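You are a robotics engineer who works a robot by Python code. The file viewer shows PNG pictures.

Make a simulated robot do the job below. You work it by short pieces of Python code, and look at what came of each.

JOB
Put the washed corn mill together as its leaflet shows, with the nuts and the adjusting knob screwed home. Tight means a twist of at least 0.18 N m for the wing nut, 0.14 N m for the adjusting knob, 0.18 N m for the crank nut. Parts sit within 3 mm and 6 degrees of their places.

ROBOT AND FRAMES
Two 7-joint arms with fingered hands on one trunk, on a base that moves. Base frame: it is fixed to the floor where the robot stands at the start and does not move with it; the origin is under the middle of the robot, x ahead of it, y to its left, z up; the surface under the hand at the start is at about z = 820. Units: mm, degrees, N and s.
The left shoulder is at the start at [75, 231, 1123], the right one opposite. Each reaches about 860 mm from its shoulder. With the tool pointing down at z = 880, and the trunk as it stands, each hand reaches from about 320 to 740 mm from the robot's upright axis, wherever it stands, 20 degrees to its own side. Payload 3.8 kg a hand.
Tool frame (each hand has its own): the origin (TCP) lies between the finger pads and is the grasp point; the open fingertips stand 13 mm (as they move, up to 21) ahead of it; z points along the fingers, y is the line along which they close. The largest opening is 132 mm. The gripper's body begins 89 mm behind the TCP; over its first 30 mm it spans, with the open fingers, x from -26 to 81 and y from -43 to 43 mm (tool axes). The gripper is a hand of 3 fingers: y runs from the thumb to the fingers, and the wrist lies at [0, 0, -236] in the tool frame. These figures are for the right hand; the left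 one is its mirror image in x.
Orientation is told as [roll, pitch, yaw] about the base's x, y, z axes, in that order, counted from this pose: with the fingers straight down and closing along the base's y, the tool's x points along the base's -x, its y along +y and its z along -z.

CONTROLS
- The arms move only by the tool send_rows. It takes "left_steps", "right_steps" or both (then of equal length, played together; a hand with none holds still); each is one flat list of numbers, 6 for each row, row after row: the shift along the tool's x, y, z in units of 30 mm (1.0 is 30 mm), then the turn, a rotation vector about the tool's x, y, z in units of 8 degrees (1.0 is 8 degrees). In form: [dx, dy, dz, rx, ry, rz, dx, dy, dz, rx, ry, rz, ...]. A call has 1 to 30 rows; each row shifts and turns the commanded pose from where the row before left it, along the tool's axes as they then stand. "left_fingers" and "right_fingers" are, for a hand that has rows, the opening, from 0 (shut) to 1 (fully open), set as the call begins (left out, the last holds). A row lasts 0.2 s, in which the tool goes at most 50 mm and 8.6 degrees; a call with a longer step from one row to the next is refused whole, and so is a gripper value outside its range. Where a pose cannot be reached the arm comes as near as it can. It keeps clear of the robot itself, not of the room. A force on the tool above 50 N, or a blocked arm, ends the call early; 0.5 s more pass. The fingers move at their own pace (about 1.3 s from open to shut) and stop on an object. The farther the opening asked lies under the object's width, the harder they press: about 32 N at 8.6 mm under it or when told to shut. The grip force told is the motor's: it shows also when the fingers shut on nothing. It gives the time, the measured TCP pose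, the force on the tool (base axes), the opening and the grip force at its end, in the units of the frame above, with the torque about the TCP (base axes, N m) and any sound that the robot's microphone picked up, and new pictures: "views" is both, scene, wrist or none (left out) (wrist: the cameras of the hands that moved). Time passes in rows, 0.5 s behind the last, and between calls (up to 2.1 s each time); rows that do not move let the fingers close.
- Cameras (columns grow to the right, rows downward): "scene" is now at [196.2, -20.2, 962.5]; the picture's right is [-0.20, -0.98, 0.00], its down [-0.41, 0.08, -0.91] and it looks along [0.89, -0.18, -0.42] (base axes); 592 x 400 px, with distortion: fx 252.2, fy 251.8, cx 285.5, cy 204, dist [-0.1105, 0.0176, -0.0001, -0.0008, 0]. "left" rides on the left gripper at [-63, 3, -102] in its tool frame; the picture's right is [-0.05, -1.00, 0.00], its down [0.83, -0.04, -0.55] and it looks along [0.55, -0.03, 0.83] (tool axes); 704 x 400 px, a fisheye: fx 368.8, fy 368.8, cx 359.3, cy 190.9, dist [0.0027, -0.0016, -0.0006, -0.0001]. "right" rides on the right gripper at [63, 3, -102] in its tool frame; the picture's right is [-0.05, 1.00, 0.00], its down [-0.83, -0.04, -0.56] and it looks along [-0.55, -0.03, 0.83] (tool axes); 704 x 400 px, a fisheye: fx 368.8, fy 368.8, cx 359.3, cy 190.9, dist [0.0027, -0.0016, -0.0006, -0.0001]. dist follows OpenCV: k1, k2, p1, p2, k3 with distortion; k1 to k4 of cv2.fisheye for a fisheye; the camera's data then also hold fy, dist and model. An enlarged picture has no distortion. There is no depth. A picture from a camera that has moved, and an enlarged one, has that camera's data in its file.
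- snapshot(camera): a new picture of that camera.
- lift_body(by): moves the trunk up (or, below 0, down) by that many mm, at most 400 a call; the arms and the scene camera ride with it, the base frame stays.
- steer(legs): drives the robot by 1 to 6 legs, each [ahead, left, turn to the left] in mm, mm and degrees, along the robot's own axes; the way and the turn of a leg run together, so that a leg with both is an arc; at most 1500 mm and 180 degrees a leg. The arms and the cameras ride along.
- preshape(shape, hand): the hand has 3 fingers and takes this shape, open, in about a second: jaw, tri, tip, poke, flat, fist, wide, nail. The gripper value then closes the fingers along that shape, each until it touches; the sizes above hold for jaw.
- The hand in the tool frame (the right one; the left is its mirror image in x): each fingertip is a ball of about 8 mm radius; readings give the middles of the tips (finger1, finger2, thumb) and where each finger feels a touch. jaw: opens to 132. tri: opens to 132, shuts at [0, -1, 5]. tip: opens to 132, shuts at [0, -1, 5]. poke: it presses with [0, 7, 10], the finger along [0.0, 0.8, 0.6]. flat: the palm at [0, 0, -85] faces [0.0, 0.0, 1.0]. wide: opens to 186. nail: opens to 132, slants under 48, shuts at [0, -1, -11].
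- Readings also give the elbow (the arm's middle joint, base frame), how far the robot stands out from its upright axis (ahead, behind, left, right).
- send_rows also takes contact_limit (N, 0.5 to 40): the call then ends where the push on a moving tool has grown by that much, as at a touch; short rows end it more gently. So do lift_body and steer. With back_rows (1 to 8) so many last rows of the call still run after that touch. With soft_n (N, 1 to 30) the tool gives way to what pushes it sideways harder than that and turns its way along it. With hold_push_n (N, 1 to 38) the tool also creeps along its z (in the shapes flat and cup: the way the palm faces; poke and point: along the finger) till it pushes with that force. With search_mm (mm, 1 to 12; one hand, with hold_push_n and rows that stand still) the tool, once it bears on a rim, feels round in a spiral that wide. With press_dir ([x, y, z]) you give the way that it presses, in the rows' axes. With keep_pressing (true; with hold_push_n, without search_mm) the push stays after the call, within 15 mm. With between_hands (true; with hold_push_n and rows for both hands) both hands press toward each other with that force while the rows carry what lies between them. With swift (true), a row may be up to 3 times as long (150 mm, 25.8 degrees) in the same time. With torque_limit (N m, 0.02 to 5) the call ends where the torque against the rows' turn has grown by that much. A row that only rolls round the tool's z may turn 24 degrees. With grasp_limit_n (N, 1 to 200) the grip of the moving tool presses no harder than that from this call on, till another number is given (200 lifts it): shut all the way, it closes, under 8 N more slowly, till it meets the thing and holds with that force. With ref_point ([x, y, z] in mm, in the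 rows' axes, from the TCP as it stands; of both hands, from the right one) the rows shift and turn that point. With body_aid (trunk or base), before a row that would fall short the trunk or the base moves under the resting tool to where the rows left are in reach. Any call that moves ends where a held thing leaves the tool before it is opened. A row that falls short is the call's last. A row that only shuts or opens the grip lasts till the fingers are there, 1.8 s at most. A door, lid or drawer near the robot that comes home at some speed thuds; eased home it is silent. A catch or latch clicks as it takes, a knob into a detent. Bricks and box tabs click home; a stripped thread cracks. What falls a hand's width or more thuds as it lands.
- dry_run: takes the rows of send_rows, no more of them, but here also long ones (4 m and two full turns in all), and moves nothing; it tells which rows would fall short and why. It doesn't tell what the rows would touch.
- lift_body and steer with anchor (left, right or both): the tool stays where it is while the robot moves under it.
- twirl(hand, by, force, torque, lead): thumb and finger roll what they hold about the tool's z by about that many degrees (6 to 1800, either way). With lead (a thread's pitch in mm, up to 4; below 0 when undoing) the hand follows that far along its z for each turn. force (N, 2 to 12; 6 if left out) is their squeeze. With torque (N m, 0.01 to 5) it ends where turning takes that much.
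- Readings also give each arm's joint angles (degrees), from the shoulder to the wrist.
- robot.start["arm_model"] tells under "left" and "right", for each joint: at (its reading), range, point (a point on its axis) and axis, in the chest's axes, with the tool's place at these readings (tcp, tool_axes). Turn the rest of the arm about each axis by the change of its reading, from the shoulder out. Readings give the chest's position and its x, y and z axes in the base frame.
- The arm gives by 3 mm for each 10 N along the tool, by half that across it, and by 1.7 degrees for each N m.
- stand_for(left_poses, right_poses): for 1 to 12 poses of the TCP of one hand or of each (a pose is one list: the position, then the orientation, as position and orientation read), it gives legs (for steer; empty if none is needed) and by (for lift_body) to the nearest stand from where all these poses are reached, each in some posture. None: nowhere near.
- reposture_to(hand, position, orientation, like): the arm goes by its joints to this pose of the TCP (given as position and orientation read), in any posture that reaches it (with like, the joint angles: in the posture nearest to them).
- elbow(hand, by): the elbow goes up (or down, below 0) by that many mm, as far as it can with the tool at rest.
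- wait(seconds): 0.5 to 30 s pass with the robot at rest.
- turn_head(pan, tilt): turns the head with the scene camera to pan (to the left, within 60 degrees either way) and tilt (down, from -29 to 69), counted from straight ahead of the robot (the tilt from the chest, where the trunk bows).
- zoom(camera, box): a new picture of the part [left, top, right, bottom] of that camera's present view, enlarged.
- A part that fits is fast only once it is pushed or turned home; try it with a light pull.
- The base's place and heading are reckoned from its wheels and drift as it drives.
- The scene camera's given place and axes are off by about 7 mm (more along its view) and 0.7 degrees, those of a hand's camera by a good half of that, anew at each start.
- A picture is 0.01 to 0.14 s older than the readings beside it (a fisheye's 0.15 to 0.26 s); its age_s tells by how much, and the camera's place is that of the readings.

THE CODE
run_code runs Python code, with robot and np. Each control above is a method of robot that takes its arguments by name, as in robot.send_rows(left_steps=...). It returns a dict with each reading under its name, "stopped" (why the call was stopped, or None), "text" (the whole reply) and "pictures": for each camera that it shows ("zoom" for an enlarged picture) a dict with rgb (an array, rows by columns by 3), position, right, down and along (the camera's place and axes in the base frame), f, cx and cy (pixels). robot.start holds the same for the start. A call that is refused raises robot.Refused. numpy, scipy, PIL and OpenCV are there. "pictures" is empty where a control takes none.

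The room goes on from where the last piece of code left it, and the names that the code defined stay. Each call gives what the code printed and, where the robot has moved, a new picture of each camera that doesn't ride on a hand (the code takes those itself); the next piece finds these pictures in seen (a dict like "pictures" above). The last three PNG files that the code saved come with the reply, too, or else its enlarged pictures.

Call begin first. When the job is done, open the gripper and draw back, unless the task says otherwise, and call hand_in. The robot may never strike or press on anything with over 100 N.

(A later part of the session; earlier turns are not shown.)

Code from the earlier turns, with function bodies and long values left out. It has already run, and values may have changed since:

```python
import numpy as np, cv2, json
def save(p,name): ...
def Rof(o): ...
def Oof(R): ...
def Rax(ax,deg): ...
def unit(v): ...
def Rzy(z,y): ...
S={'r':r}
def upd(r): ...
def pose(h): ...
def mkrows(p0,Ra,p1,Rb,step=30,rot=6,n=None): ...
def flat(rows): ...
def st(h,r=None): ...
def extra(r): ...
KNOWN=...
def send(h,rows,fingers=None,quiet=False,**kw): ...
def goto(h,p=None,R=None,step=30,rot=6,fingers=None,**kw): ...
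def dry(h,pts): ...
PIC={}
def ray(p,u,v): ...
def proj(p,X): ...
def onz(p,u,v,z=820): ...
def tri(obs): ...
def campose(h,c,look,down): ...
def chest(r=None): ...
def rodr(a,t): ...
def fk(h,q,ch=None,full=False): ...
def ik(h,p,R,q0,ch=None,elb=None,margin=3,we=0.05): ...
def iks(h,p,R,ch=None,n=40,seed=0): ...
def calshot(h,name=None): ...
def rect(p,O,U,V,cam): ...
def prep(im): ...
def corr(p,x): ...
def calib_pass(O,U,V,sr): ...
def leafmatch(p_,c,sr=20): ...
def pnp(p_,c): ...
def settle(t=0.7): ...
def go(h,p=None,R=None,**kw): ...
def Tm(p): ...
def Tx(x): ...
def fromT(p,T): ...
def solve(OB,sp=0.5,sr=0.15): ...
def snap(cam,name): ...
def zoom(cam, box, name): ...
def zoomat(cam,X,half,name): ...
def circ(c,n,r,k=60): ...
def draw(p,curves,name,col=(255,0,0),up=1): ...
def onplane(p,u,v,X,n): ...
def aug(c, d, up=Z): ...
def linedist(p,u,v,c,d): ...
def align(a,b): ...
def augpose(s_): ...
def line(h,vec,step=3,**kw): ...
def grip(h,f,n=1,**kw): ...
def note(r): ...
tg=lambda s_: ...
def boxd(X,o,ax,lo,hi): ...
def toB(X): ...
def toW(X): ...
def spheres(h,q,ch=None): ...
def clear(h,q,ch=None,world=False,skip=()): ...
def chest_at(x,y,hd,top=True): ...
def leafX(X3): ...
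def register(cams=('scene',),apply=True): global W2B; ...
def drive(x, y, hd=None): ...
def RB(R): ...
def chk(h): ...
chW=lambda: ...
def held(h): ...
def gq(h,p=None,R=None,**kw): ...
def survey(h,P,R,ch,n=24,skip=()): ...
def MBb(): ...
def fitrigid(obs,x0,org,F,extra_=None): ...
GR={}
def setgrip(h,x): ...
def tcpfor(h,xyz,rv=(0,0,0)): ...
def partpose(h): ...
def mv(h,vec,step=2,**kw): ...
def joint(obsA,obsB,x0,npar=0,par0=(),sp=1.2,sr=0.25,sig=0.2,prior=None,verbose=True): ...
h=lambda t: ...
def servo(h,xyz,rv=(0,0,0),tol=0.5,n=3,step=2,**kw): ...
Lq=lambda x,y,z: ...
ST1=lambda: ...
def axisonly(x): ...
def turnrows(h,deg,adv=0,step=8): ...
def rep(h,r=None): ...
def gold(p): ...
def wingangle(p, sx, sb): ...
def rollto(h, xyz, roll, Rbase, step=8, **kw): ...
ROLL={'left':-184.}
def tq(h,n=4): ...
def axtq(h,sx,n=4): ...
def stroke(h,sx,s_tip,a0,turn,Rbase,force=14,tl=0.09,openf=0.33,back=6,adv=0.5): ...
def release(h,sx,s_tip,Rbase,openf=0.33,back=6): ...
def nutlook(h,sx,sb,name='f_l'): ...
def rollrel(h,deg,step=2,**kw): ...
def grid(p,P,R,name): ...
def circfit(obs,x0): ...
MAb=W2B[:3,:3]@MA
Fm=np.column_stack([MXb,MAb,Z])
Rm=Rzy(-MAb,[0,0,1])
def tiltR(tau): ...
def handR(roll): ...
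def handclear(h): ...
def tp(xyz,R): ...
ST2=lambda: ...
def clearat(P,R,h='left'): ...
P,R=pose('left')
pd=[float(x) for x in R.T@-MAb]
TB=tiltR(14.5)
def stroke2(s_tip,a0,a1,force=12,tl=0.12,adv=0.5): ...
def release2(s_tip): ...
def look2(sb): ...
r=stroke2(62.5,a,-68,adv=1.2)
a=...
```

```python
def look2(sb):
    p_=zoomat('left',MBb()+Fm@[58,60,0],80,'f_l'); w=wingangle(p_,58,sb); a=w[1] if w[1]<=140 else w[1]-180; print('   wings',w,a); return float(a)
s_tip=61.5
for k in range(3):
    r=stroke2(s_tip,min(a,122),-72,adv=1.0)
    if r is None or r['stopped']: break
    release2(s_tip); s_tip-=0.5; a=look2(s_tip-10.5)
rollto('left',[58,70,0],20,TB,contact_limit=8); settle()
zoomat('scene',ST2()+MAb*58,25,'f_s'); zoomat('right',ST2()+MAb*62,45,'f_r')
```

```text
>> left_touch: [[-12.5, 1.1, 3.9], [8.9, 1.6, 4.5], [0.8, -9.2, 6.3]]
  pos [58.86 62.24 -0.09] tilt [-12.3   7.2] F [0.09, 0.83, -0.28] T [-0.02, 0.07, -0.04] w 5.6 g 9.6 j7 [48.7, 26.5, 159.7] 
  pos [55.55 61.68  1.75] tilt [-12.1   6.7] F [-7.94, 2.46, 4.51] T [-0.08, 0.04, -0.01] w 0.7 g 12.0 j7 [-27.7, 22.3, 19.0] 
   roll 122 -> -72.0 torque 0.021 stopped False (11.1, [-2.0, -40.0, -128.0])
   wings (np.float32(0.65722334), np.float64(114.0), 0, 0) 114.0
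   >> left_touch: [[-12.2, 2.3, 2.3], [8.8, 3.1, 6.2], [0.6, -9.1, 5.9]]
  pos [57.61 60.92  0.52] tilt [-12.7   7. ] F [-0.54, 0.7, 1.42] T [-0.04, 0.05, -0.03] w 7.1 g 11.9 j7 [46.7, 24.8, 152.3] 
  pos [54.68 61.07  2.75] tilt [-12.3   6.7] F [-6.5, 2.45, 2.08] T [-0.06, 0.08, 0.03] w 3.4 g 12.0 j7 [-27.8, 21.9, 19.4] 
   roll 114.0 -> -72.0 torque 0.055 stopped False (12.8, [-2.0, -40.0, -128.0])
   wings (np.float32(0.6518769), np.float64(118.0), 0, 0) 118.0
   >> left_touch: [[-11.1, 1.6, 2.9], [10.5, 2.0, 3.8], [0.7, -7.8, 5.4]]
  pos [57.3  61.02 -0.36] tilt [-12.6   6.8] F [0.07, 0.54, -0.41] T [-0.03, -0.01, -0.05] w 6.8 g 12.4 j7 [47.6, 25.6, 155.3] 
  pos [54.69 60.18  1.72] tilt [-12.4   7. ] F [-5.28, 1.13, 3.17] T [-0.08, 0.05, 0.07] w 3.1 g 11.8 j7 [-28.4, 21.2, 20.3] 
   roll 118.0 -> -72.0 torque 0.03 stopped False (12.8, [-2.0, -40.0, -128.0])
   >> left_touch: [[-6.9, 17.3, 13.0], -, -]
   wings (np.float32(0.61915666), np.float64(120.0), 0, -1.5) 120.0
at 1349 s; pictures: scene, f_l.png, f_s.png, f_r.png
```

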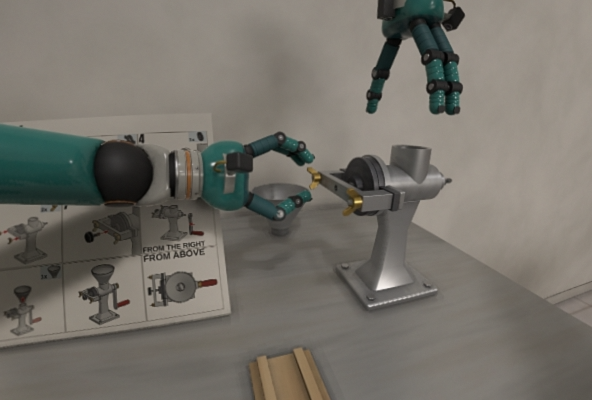

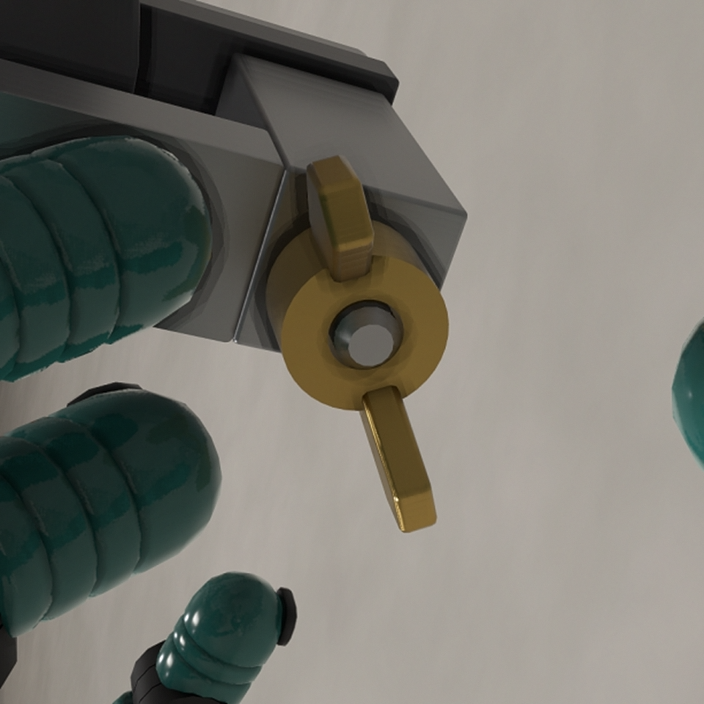

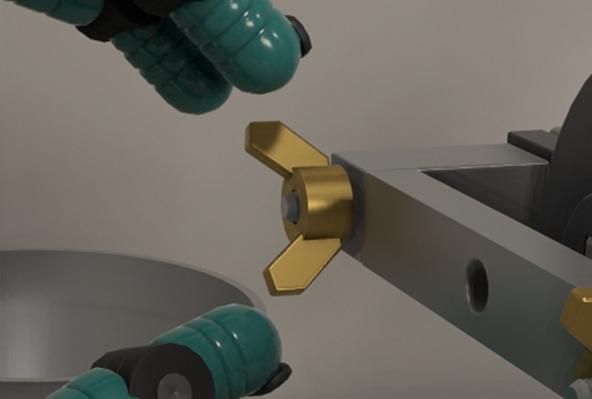

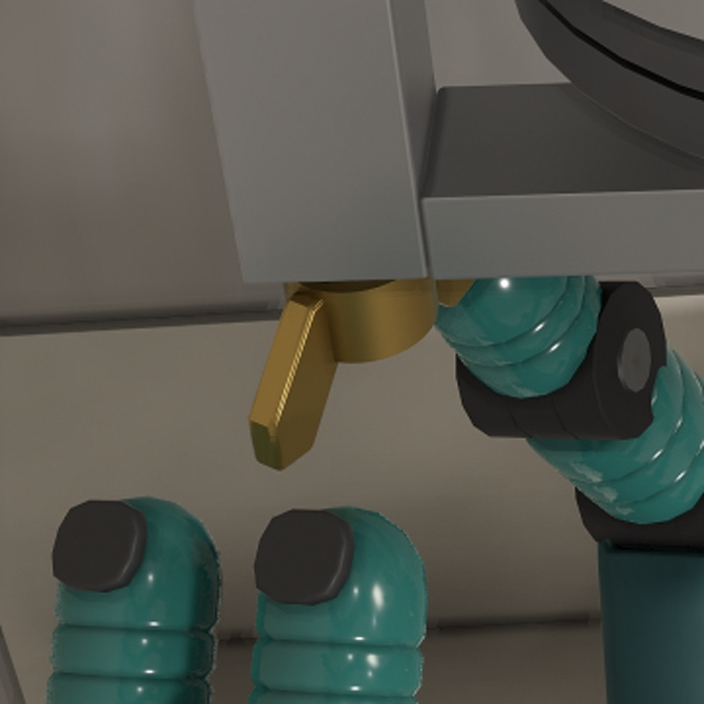

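```python
for k in range(5):
    a0=a
    r=stroke2(s_tip,min(a,122),-72,adv=0.5)
    if r is None or r['stopped']: break
    release2(s_tip); s_tip=max(59,s_tip-0.5); a=look2(48)
    if not 95<a<132: break
zoomat('scene',ST2()+MAb*58,25,'f_s'); zoom('left',[270,70,450,250],'f_l')
```

```text
>> left_touch: [[-10.4, 2.1, 3.7], [10.3, 4.0, 5.6], [2.5, -7.3, 6.3]]
  pos [57.1  61.82  2.42] tilt [-12.8   7. ] F [-1.44, 1.38, 1.73] T [-0.03, 0.05, -0.01] w 4.8 g 12.0 j7 [48.6, 25.2, 157.0] 
  pos [55.9  59.19  0.82] tilt [-12.2   7. ] F [-7.37, 7.8, 4.67] T [-0.08, 0.0, 0.05] w 2.6 g 12.0 j7 [-27.6, 21.9, 19.9] 
   roll 120.0 -> -71.5 torque 0.018 stopped False (11.2, [-2.0, -40.0, -128.0])
   wings (np.float32(0.6577323), np.float64(114.0), 0, 0) 114.0
   >> left_touch: [[-10.8, 2.1, 4.2], [12.0, 3.0, 3.9], [-0.9, -7.9, 6.3]]
  pos [57.47 60.11  0.12] tilt [-12.    7.1] F [0.31, -0.01, -0.37] T [-0.01, 0.02, -0.08] w 5.8 g 11.4 j7 [46.2, 26.2, 153.4] 
  pos [54.9  59.68  1.63] tilt [-12.4   6.9] F [-3.49, 0.42, 3.06] T [-0.08, 0.01, 0.06] w 1.7 g 12.6 j7 [-28.1, 21.3, 19.9] 
   roll 114.0 -> -72.0 torque 0.019 stopped False (12.5, [-2.0, -40.0, -128.0])
   >> left_touch: [[-7.2, 16.7, 14.3], -, -]
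   wings (np.float32(0.6497711), np.float64(112.0), -1.5, -1.5) 112.0
   >> left_touch: [[-11.9, 1.8, 2.7], [11.1, 1.4, 4.3], [1.0, -9.2, 6.0]]
  pos [59.22 61.05  0.02] tilt [-12.9   7.1] F [0.04, 1.63, 0.95] T [-0.02, 0.01, -0.03] w 8.4 g 12.4 j7 [46.2, 24.6, 150.6] 
  pos [57.68 60.21  3.24] tilt [-12.2   6.8] F [0.26, 0.73, 2.43] T [-0.07, 0.07, 0.04] w 6.7 g 12.0 j7 [-1.6, 20.1, 63.2] 
   roll 112.0 -> -9.5 torque 0.068 stopped True (12.9, [42.0, -10.0, -138.0])
at 1410 s; pictures: scene, f_s.png, f_l.png
```

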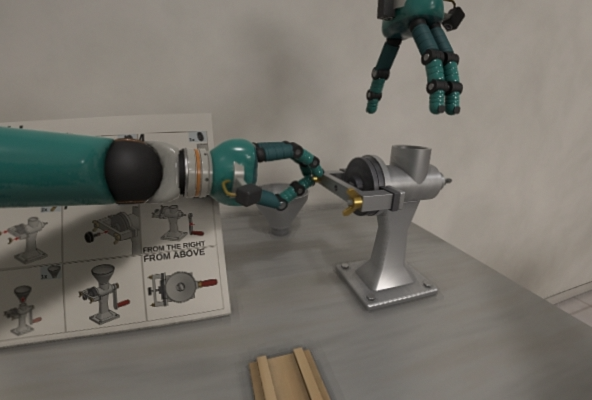

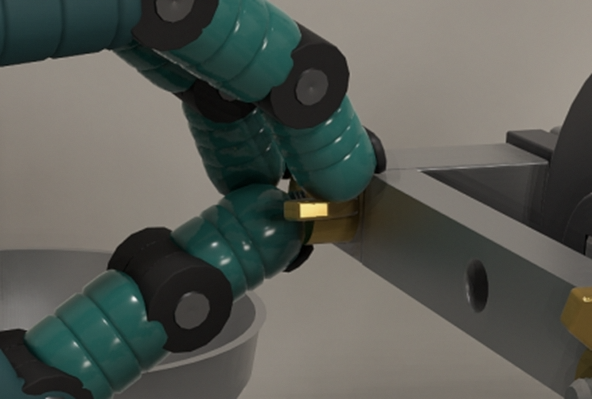

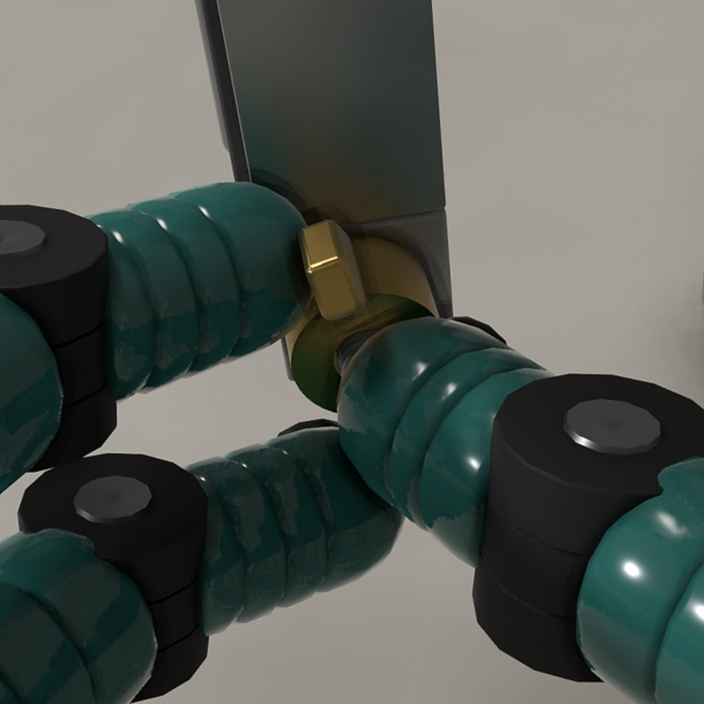

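```python
release2(s_tip); a=look2(48)
zoomat('scene',ST2()+MAb*52,18,'f_s'); zoomat('scene',ST1()+MAb*52,22,'f_s1')
```

```text
wings (np.float32(0.6363754), np.float64(14.0), 0, 1.5) 14.0
at 1414 s; pictures: scene, f_l.png, f_s.png, f_s1.png
```

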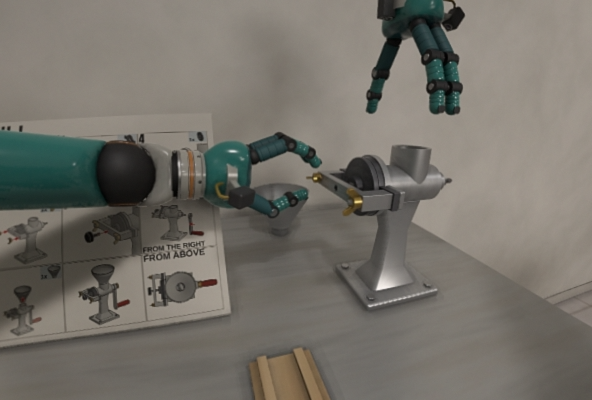

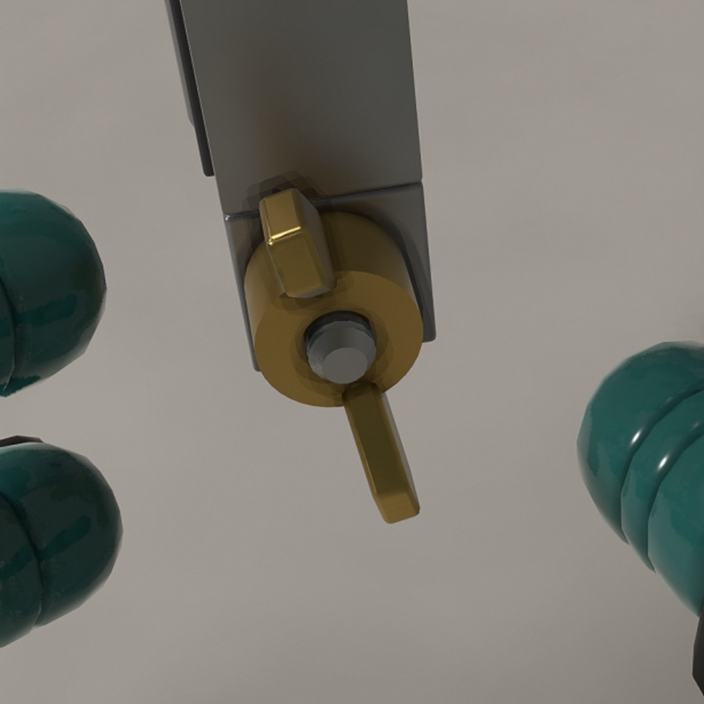

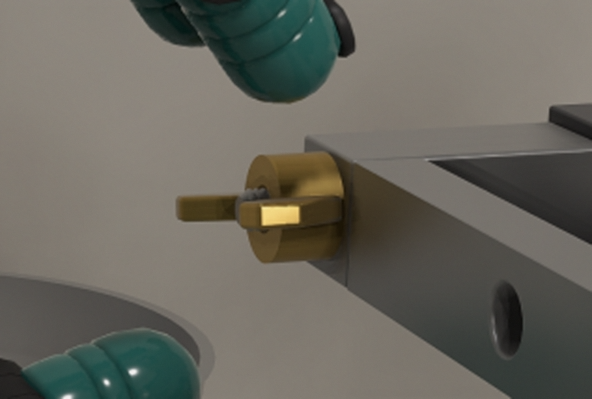

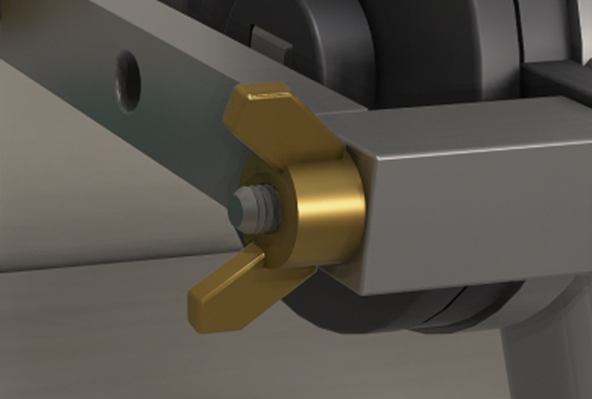

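```python
def firm(s_tip,a0,a1,force=22,lim=0.28,step=12):
    h='left'; sx=58
    r=rollto(h,[sx,s_tip+8,0],a0,TB,contact_limit=8); settle(0.5)
    grip(h,0.17); r=rollto(h,[sx,s_tip,0],a0,TB,contact_limit=6); settle(0.5)
    grip(h,0.0,grasp_limit_n=force); settle(1); rep(h)
    t=0
    while ROLL[h]>a1+3:
        stp=step if t<0.12 else 6
        r=rollrel(h,min(stp,ROLL[h]-a1),step=3); t,F_=axtq(h,sx,2 if t<0.12 else 3); print('  ',ROLL[h],round(t,3),F_,S['r']['left_grip_force'],[q[1] for q in S['r']['left_fingertips']])
        for l in r['text'].split('\n'):
            if not any(l.split(':')[0]==x for x in KNOWN) and '_touch' not in l and 'mean force' not in l and 'joints allow' not in l: print('   >>',l)
        if t>lim: return True
    return False
done=firm(60.5,a,-72)
zoom('left',[270,70,450,250],'f_l0'); zoomat('scene',ST2()+MAb*55,22,'f_s')
```

```text
>> left_touch: [[-8.0, 3.6, 5.7], [11.8, 0.8, 5.6], [-2.3, -8.9, 8.1]]
  pos [59.21 60.74  1.34] tilt [-12.7   6.8] F [-0.65, 2.23, 2.67] T [0.09, -0.03, -0.08] w 5.2 g 22.6 j7 [8.6, 19.8, 78.8] 
   2.0 0.168 [-0.88  3.33  5.42] 22.8 [8.1, 1.2, -8.4]
   -4.0 0.211 [-0.86  3.36  5.45] 21.7 [8.1, -0.9, -8.4]
   -10.0 0.218 [-1.34  4.72  6.03] 21.7 [9.7, -1.5, -8.4]
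   -16.0 0.277 [-1.55  2.72  5.77] 21.9 [10.4, -1.5, -8.4]
   -22.0 0.335 [-1.8   3.28  7.34] 22.0 [13.3, -1.5, -8.4]
at 1431 s; pictures: scene, f_l0.png, f_s.png
```

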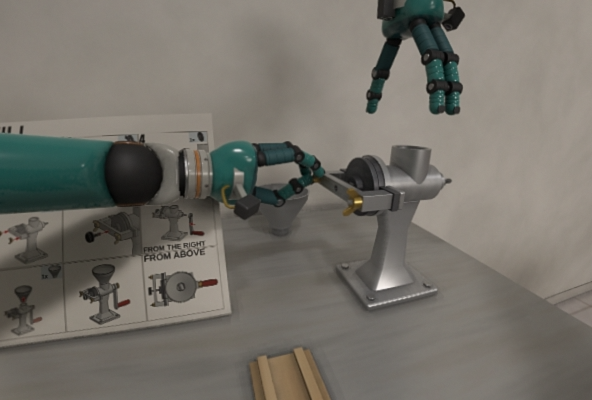

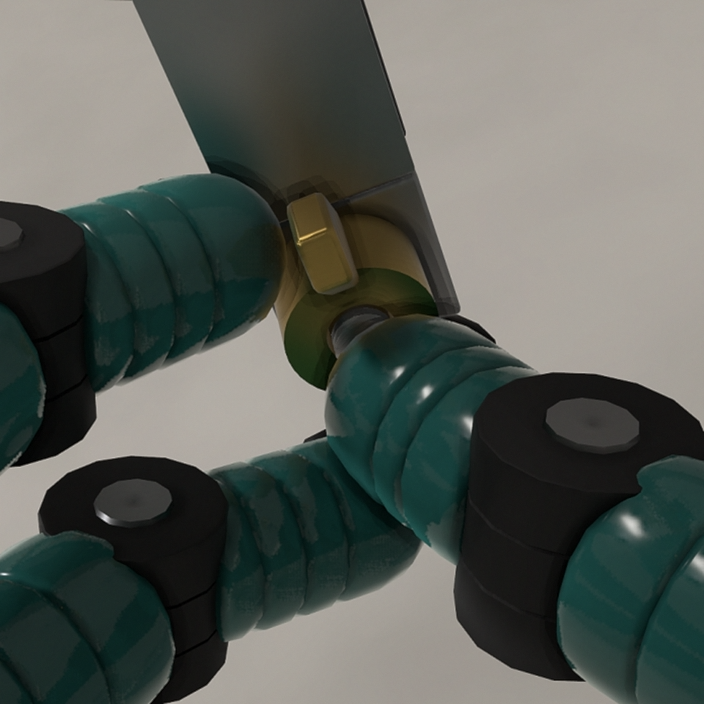

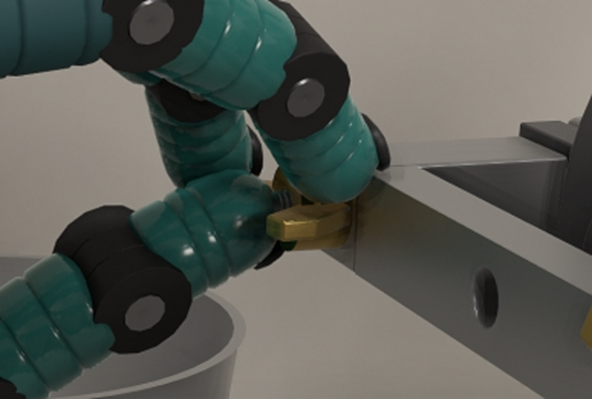

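```python
rollrel('left',-15,step=3); release2(61); a=look2(48)
done=firm(63,a,-72,force=20)
zoom('left',[270,70,450,250],'f_l0'); zoomat('scene',ST2()+MAb*55,22,'f_s')
```

```text
wings (np.float32(0.5753435), np.float64(14.0), -1.5, -1.5) 14.0
   >> left_touch: [[-9.1, 3.4, 7.9], [11.0, 0.6, 5.9], [-2.6, -4.6, 9.3]]
  pos [58.36 63.53  1.22] tilt [-12.6   7.1] F [-0.57, 2.45, 0.67] T [-0.01, -0.01, 0.02] w 0.0 g 5.2 j7 [8.9, 19.8, 78.7] 
   2.0 0.027 [0.3  2.43 2.  ] 4.7 [8.9, 5.2, -7.4]
   -10.0 0.016 [-0.84  3.33  2.09] 19.2 [8.9, 3.8, -6.0]
   -22.0 0.002 [-1.03  3.96  2.6 ] 20.2 [8.9, 2.7, -6.0]
   -34.0 0.027 [-1.83  1.48  1.8 ] 19.5 [8.9, 1.8, -6.0]
   -46.0 0.043 [-2.24  1.17  3.  ] 20.1 [7.9, 1.8, -6.0]
   -58.0 0.076 [-4.17  1.61  3.69] 20.7 [7.9, 1.8, -6.0]
   -70.0 0.029 [-3.95  1.84  4.32] 19.9 [9.1, 1.8, -6.0]
at 1458 s; pictures: scene, f_l.png, f_l0.png, f_s.png
```

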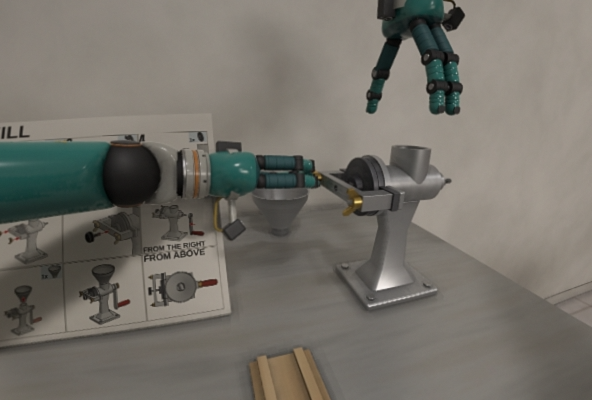

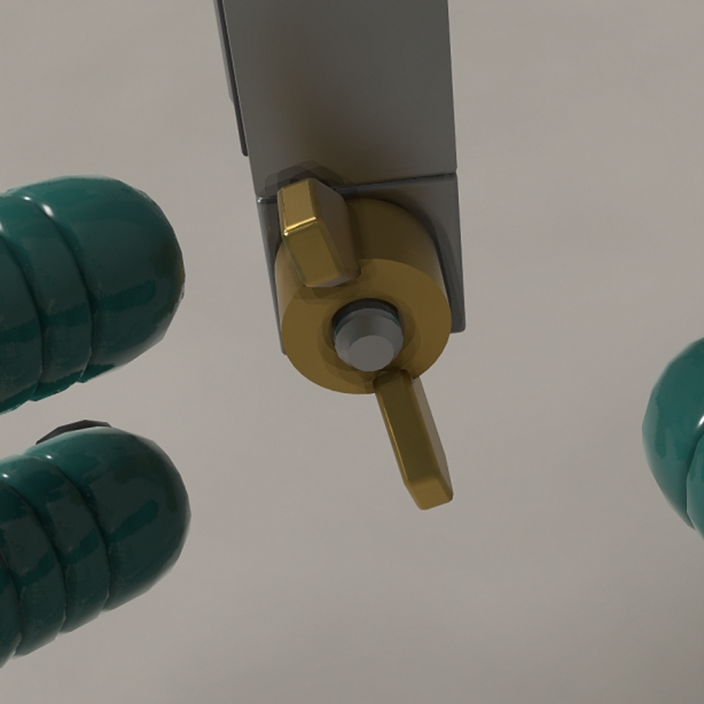

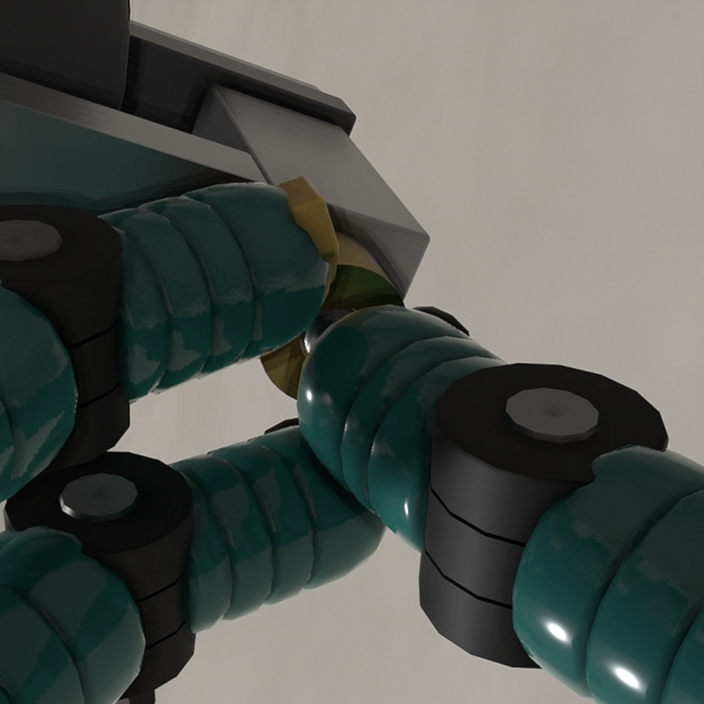

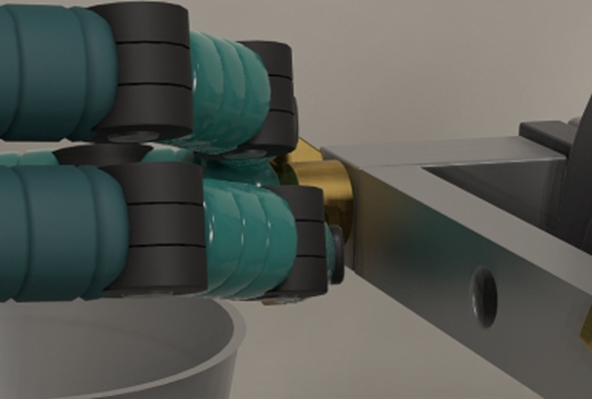

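```python
release2(62); a=look2(48); done=firm(62.5, min(a,122), -72, force=22); print(done, handclear('left'))
zoomat('left',MBb()+Fm@[58,60,0],80,'f_l2')
```

```text
wings (np.float32(0.661807), np.float64(128.0), 0, 0) 128.0
   >> left_touch: [[-11.9, 1.5, 3.6], [10.8, 1.5, 4.3], [0.1, -9.5, 8.1]]
  pos [57.76 63.02 -1.27] tilt [-12.4   7. ] F [-0.99, 1.55, 0.34] T [-0.09, 0.0, -0.15] w 4.5 g 18.4 j7 [49.6, 26.8, 159.0] 
   110.5 0.033 [ 1.02  2.29 -0.04] 21.6 [7.0, 5.2, -9.6]
   98.5 0.06 [1.52 2.44 2.25] 22.3 [7.0, 5.2, -9.6]
   86.5 0.039 [1.53 2.41 1.73] 21.9 [6.2, 5.2, -9.6]
   74.5 0.029 [1.55 2.29 2.94] 22.3 [6.2, 5.3, -9.6]
   62.5 0.03 [1.71 1.52 3.86] 21.8 [5.7, 4.0, -9.6]
   50.5 0.0 [0.82 0.54 4.56] 22.0 [5.7, 4.0, -7.5]
   38.5 0.043 [-0.65  0.12  3.95] 22.0 [5.7, 4.0, -7.5]
   26.5 0.03 [-0.67  0.27  4.75] 21.8 [4.6, 4.0, -7.5]
   14.5 0.046 [-1.07 -1.04  5.19] 22.1 [6.5, 4.0, -7.5]
   2.5 0.034 [-0.94 -1.23  3.76] 22.1 [6.0, 4.0, -8.3]
   -9.5 0.027 [-2.42  0.25  3.67] 22.3 [6.0, 4.0, -8.3]
   -21.5 0.037 [-2.75 -1.53  3.53] 21.7 [6.0, 4.0, -7.1]
   -33.5 0.072 [-2.27 -1.88  3.88] 22.5 [6.0, 4.0, -7.1]
   -45.5 0.041 [-2.15 -1.64  1.88] 22.5 [5.1, 3.7, -7.1]
   -57.5 0.048 [-2.55 -0.11  4.14] 21.4 [5.1, 3.7, -7.1]
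   -69.5 0.05 [-3.12 -0.27  1.96] 21.6 [5.1, 3.7, -7.1]
False (12.2, [-2.0, -40.0, -128.0])
at 1510 s; pictures: scene, f_l.png, f_l2.png
```

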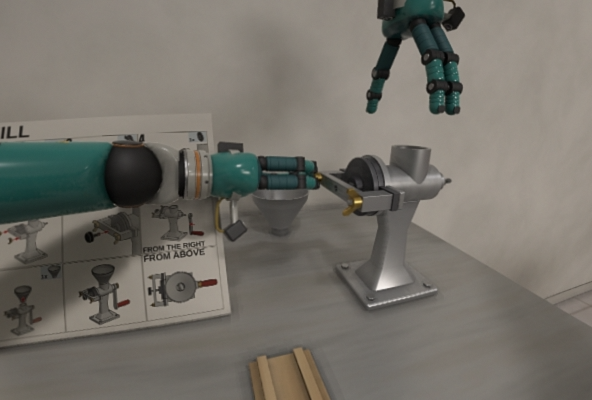

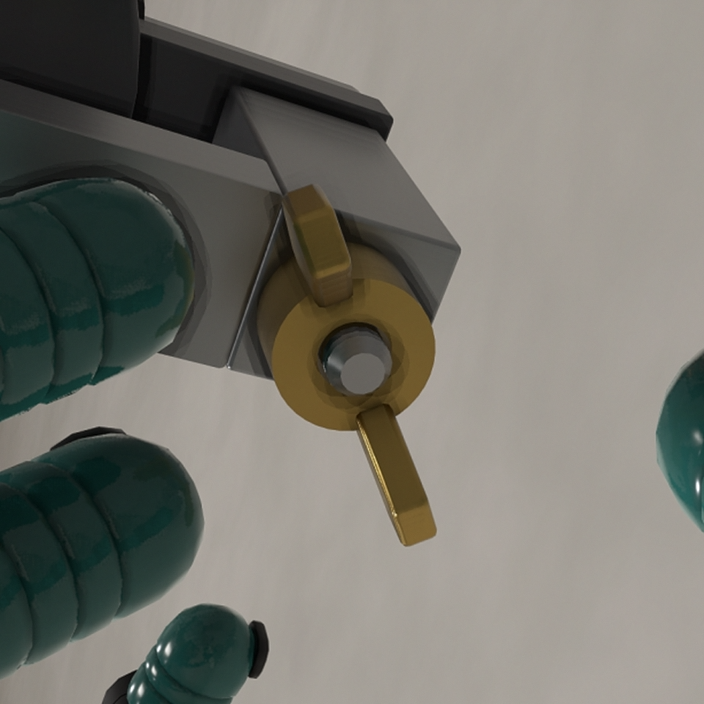

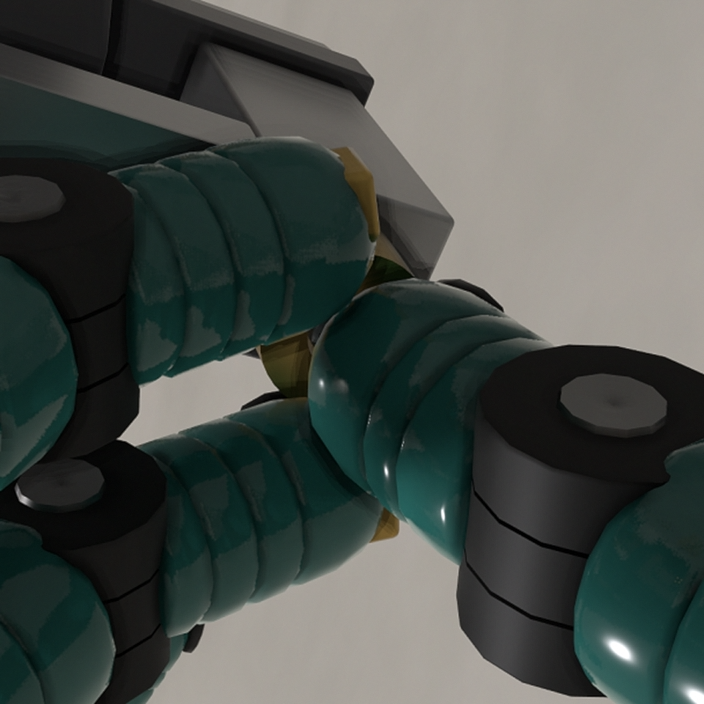

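```python
release2(62); a=look2(47.5); done=firm(62.5, min(a,122), -72, force=22); print(done, handclear('left'))
zoomat('left',MBb()+Fm@[58,60,0],80,'f_l2')
```

```text
wings (np.float32(0.6497854), np.float64(118.0), 0, 0) 118.0
   >> left_touch: [[-11.0, 2.6, 4.3], [13.4, 2.1, 4.8], [2.6, -9.2, 11.1]]
  pos [58.57 62.63  1.74] tilt [-12.5   6.8] F [2.0, 1.07, 0.34] T [-0.12, 0.03, -0.14] w 5.2 g 21.8 j7 [48.8, 26.0, 155.0] 
   106.0 0.038 [1.57 1.94 1.46] 22.2 [8.7, 7.3, -7.6]
   94.0 0.085 [1.62 2.44 3.17] 22.4 [6.7, 7.3, -7.6]
   82.0 0.063 [-0.43  3.13  2.88] 21.7 [6.8, 4.3, -7.6]
   70.0 0.068 [-1.15  3.59  5.01] 22.0 [6.3, 2.3, -8.8]
   58.0 0.128 [-1.14  3.31  4.42] 22.0 [6.3, 2.3, -8.8]
   52.0 0.135 [-0.69  1.49  4.65] 22.4 [6.3, 2.3, -8.8]
   46.0 0.143 [-1.18  1.9   4.44] 22.0 [6.3, 2.3, -8.8]
   40.0 0.145 [-2.91  2.52  4.33] 21.8 [6.3, 0.9, -8.8]
   34.0 0.151 [-2.47  0.86  4.24] 22.0 [6.3, 0.9, -8.8]
   28.0 0.17 [-2.93  1.09  3.34] 21.7 [6.3, 0.9, -8.8]
   22.0 0.171 [-4.35  1.56  4.75] 22.1 [6.3, 0.9, -8.8]
   16.0 0.18 [-4.54  1.62  4.16] 22.2 [6.3, -0.4, -8.8]
   10.0 0.208 [-4.86  1.91  4.09] 22.0 [6.3, -0.4, -8.8]
   4.0 0.23 [-4.6   1.7   3.48] 21.9 [6.3, -0.4, -8.8]
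   -2.0 0.224 [-4.17  1.8   4.73] 21.8 [6.5, -0.4, -8.8]
   -8.0 0.219 [-4.78  2.29  3.47] 22.2 [6.5, -0.3, -8.8]
   -14.0 0.237 [-4.89  2.42  3.23] 22.3 [8.4, -0.8, -8.8]
   -20.0 0.246 [-4.76  2.11  2.83] 22.3 [8.4, -1.1, -8.8]
   -26.0 0.252 [-4.69  2.23  4.54] 21.2 [8.1, -1.1, -8.3]
   -32.0 0.289 [-4.66  2.3   3.17] 22.2 [8.7, -1.4, -9.0]
True (16.2, [6.0, -42.0, -115.0])
at 1568 s; pictures: scene, f_l.png, f_l2.png
```

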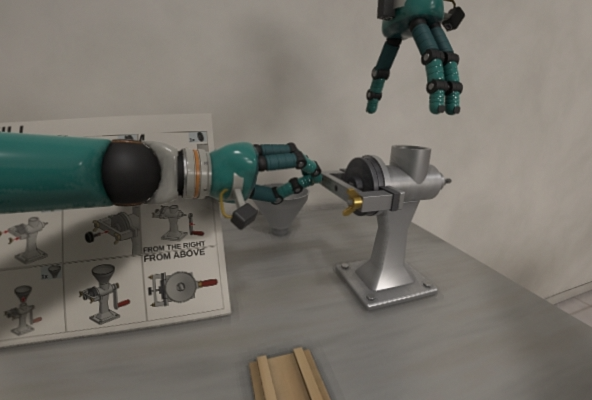

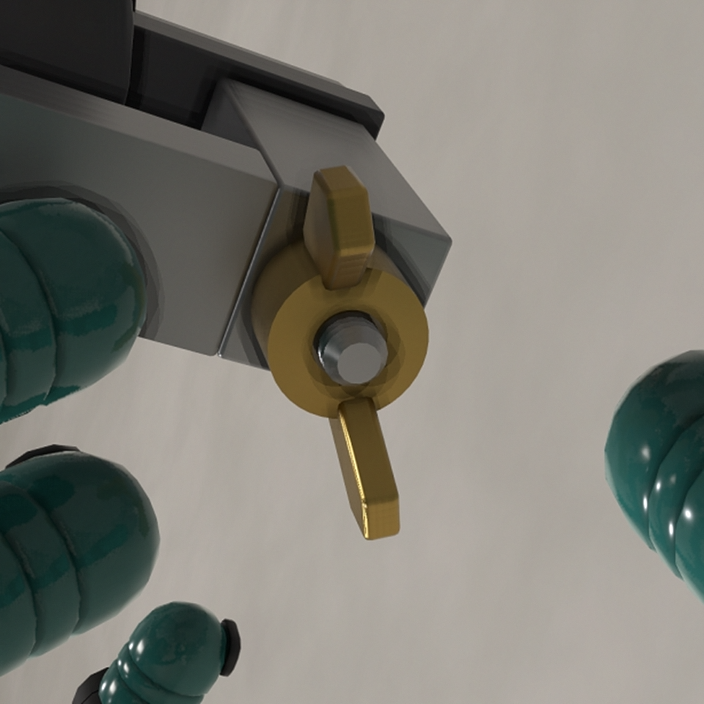

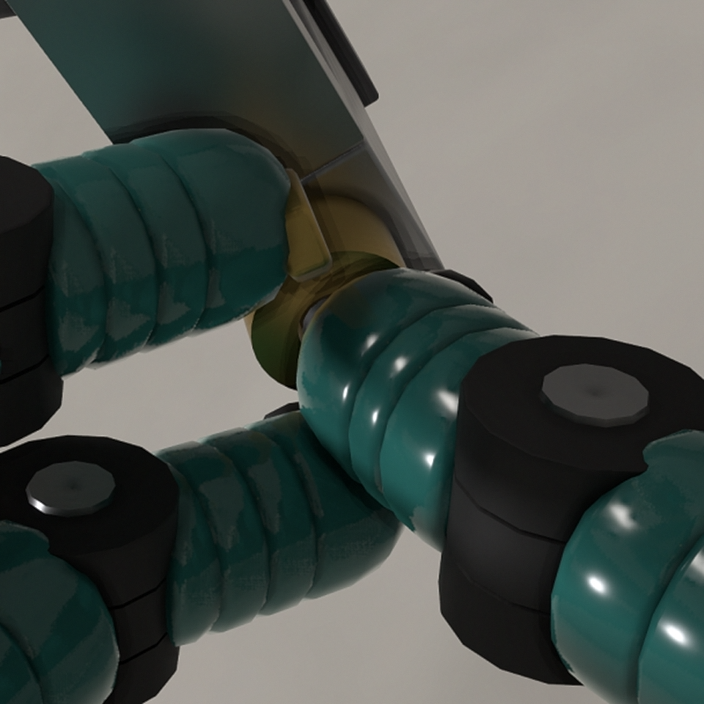

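```python
release2(62); a=look2(47); print(a, ROLL, axtq('left',58,3))
```

```text
wings (np.float32(0.63395697), np.float64(170.0), -1.5, -1.5) -10.0
-10.0 {'left': -32.5} (-0.029973940907810682, array([-0.02,  0.07, -0.12]))
at 1575 s; pictures: scene, f_l.png
```

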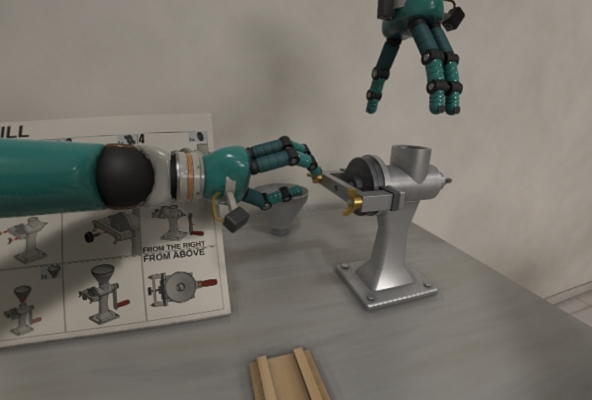

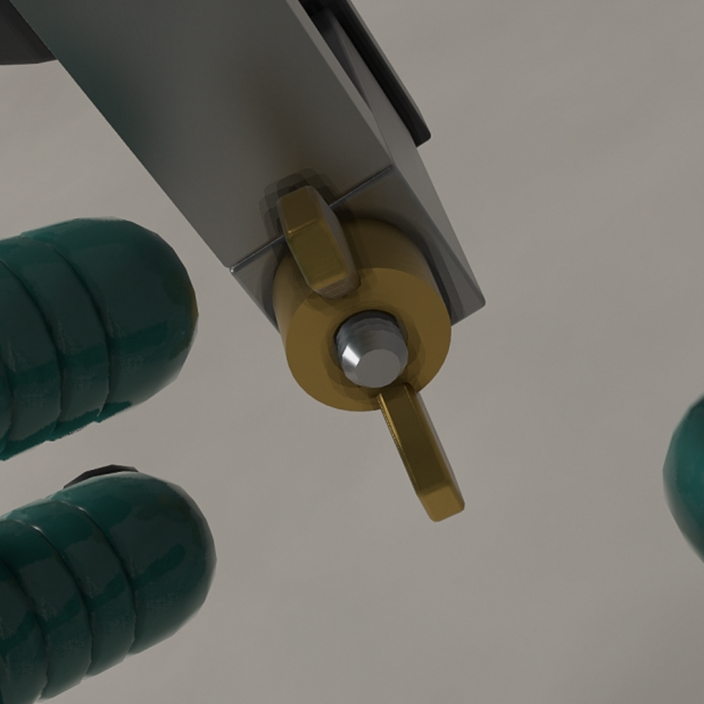

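```python
done=firm(63.5, -6, -60, force=25, lim=0.27, step=6); print(done)
zoomat('left',MBb()+Fm@[58,60,0],80,'f_l2')
release2(63); a=look2(47); print(a,ROLL)
```

```text
>> left_touch: [[-9.8, 3.4, 9.5], [10.5, 2.0, 8.8], [-1.7, -1.8, 9.7]]
  pos [58.23 65.43  0.44] tilt [-12.4   6.8] F [-0.98, 2.36, 2.44] T [-0.02, 0.02, -0.02] w 0.1 g 11.5 j7 [0.3, 20.3, 65.0] 
   -12.0 0.03 [-1.29  2.66  2.98] 24.8 [7.3, 3.1, -1.4]
   -18.0 0.12 [-1.48  2.94  2.71] 24.4 [7.3, 3.1, -1.4]
   -24.0 0.195 [-1.16  3.07  3.7 ] 24.5 [9.1, 2.0, -1.4]
   -30.0 0.287 [-1.49  3.22  3.13] 24.3 [10.4, 2.0, -1.4]
True
   wings (np.float32(0.61188865), np.float64(170.0), -1.5, 0) -10.0
-10.0 {'left': -30.5}
at 1594 s; pictures: scene, f_l2.png, f_l.png
```

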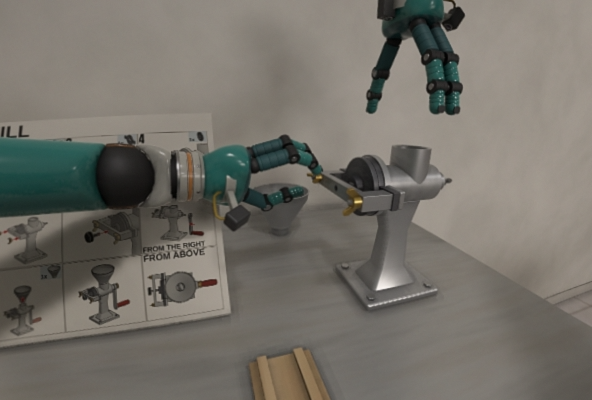

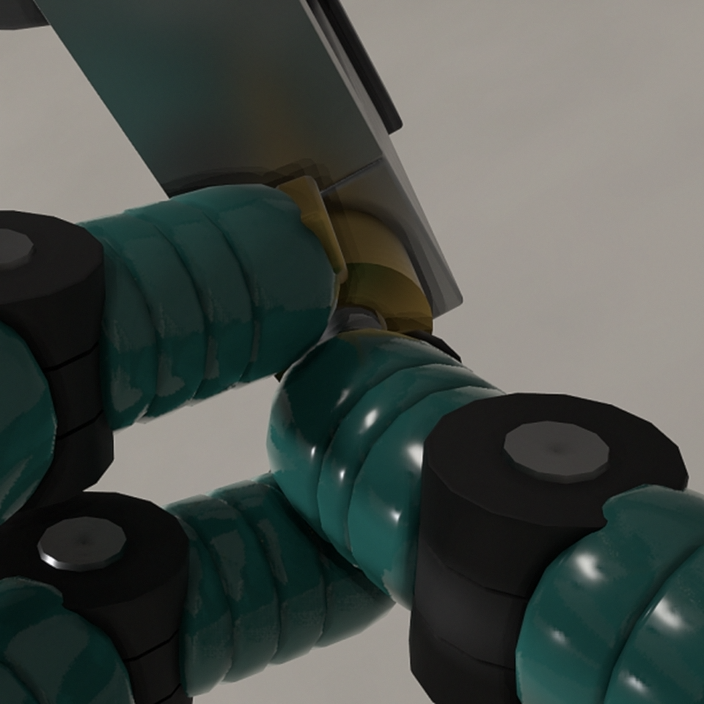

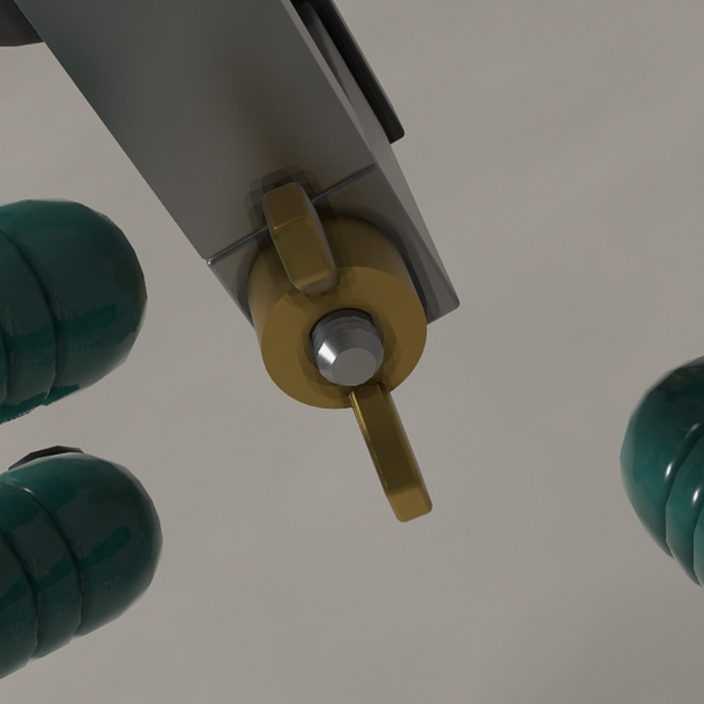

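```python
r=rollto('left',[50,78,5],0,TB,contact_limit=8); settle(); rep('left'); print(handclear('left'))
r=rollto('left',[10,95,5],20,TB,contact_limit=8); settle(); rep('left'); print(handclear('left'))
```

```text
  pos [48.38 77.3   4.8 ] tilt [-12.7   7.3] F [-0.07, 0.26, -0.02] T [0.02, 0.02, 0.04] w 39.8 g 0.1 j7 [3.3, 18.1, 69.0] 
(15.8, [42.0, -10.0, -100.0])
  pos [12.12 93.28  5.32] tilt [-12.3   7.1] F [0.37, 0.04, 0.01] T [0.0, 0.0, 0.0] w 39.8 g 0.0 j7 [12.0, 13.7, 79.4] 
(40.9, [42.0, -10.0, -100.0])
at 1599 s; pictures: scene
```

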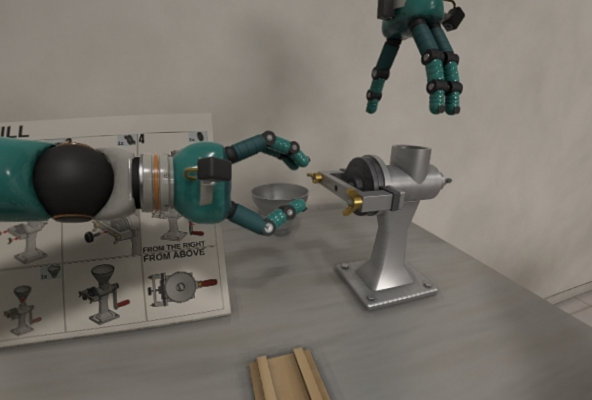

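```python
P,R=pose('left'); 
gq('left',*tp([0,95,0],handR(20)),step=8,rot=3,contact_limit=8); ROLL['left']=20; print(handclear('left'))
zoomat('left',MBb()+Fm@[0,47,0],110,'h1')
r=rollto('left',[0,90,0],90,handR,contact_limit=8); settle(); print(handclear('left'))
zoomat('left',MBb()+Fm@[0,47,0],110,'h2')
snap('left','h3')
```

```text
(23.7, [42.0, -10.0, -138.0])
(23.2, [17.0, 33.0, -236.0])
at 1604 s; pictures: scene, h1.png, h2.png, h3.png
```

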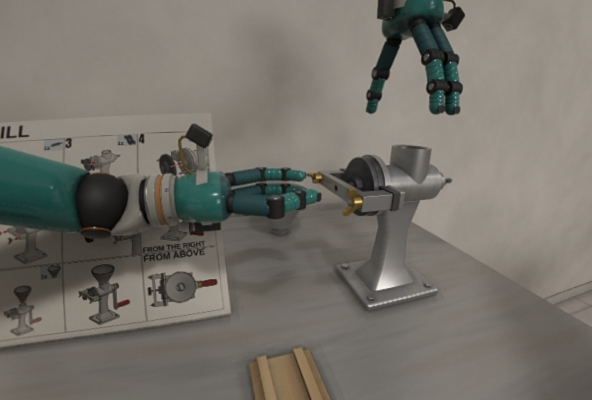

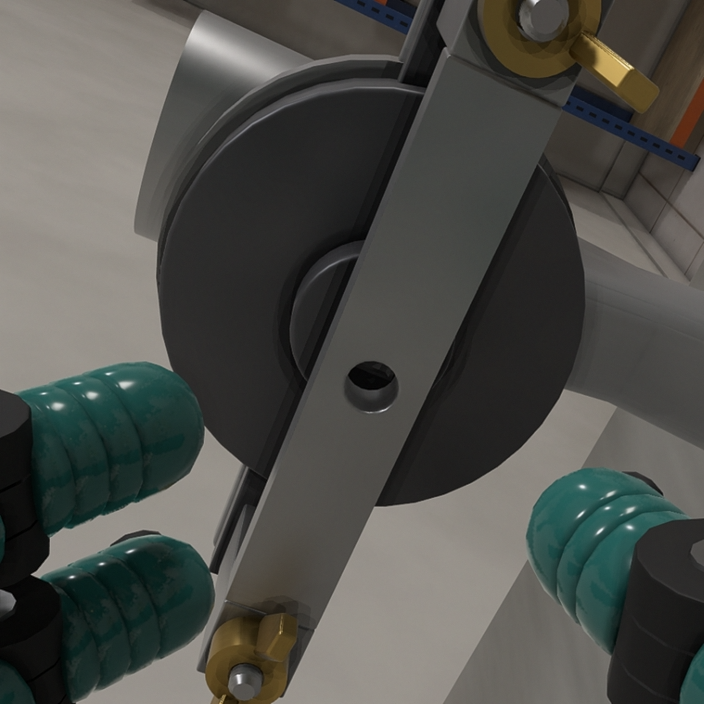

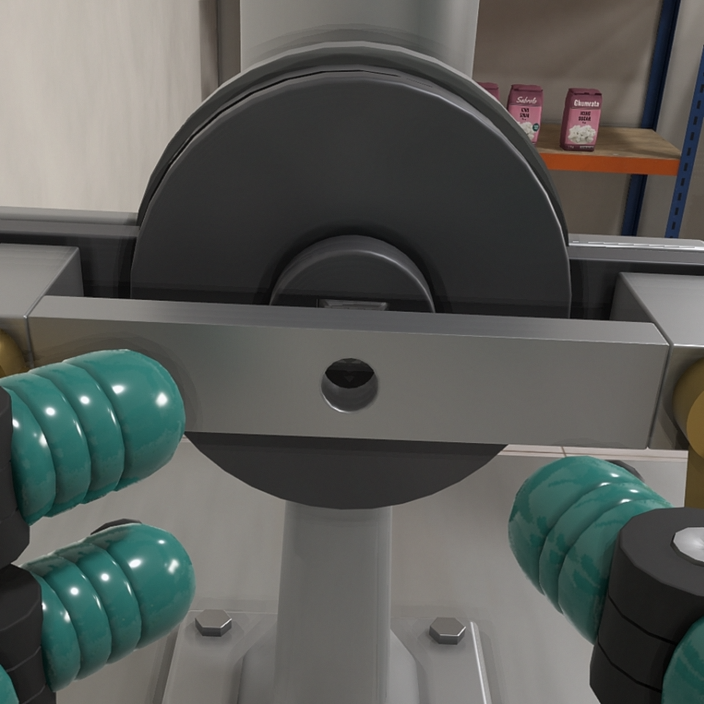

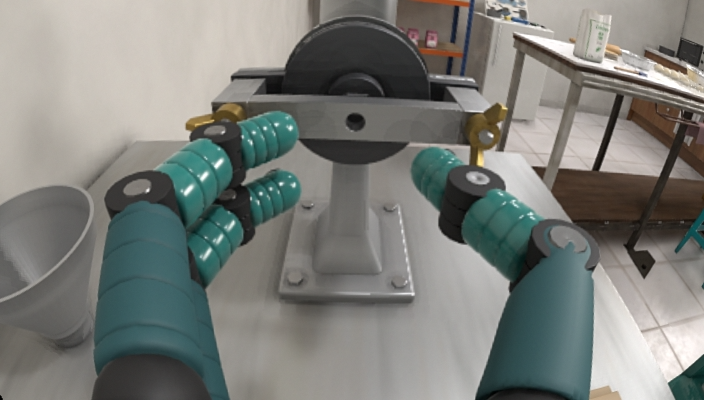

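```python
X=tri([(PIC['h1'],372,387),(PIC['h2'],350,385)]) if True else None
print(X)
try:
    Xh=X[0] if isinstance(X,tuple) else X
    print(Fm.T@(Xh-MBb()))
except Exception as e: print(e)
for nm,uv in(('h1',(372,387)),('h2',(350,385))):
    o,d=ray(PIC[nm],*uv); o=Fm.T@(o-MBb()); d=Fm.T@d; print(nm,o+d*(47-o[1])/d[1])
r=rollto('left',[-58,85,0],80,handR,contact_limit=8); settle()
r=rollto('left',[-58,70,0],80,handR,contact_limit=8); settle()
a=nutlook('left',-58,47)
```

```text
(array([ 487.09, -253.66,  987.9 ]), [0.55, 0.55])
[ 0.66 43.82 -2.7 ]
h1 [-0.21 47.   -2.67]
h2 [ 0.44 47.   -0.87]
   wings (np.float32(0.6301282), np.float64(78.0), 0, 0) 78.0
at 1610 s; pictures: scene, f_l.png
```

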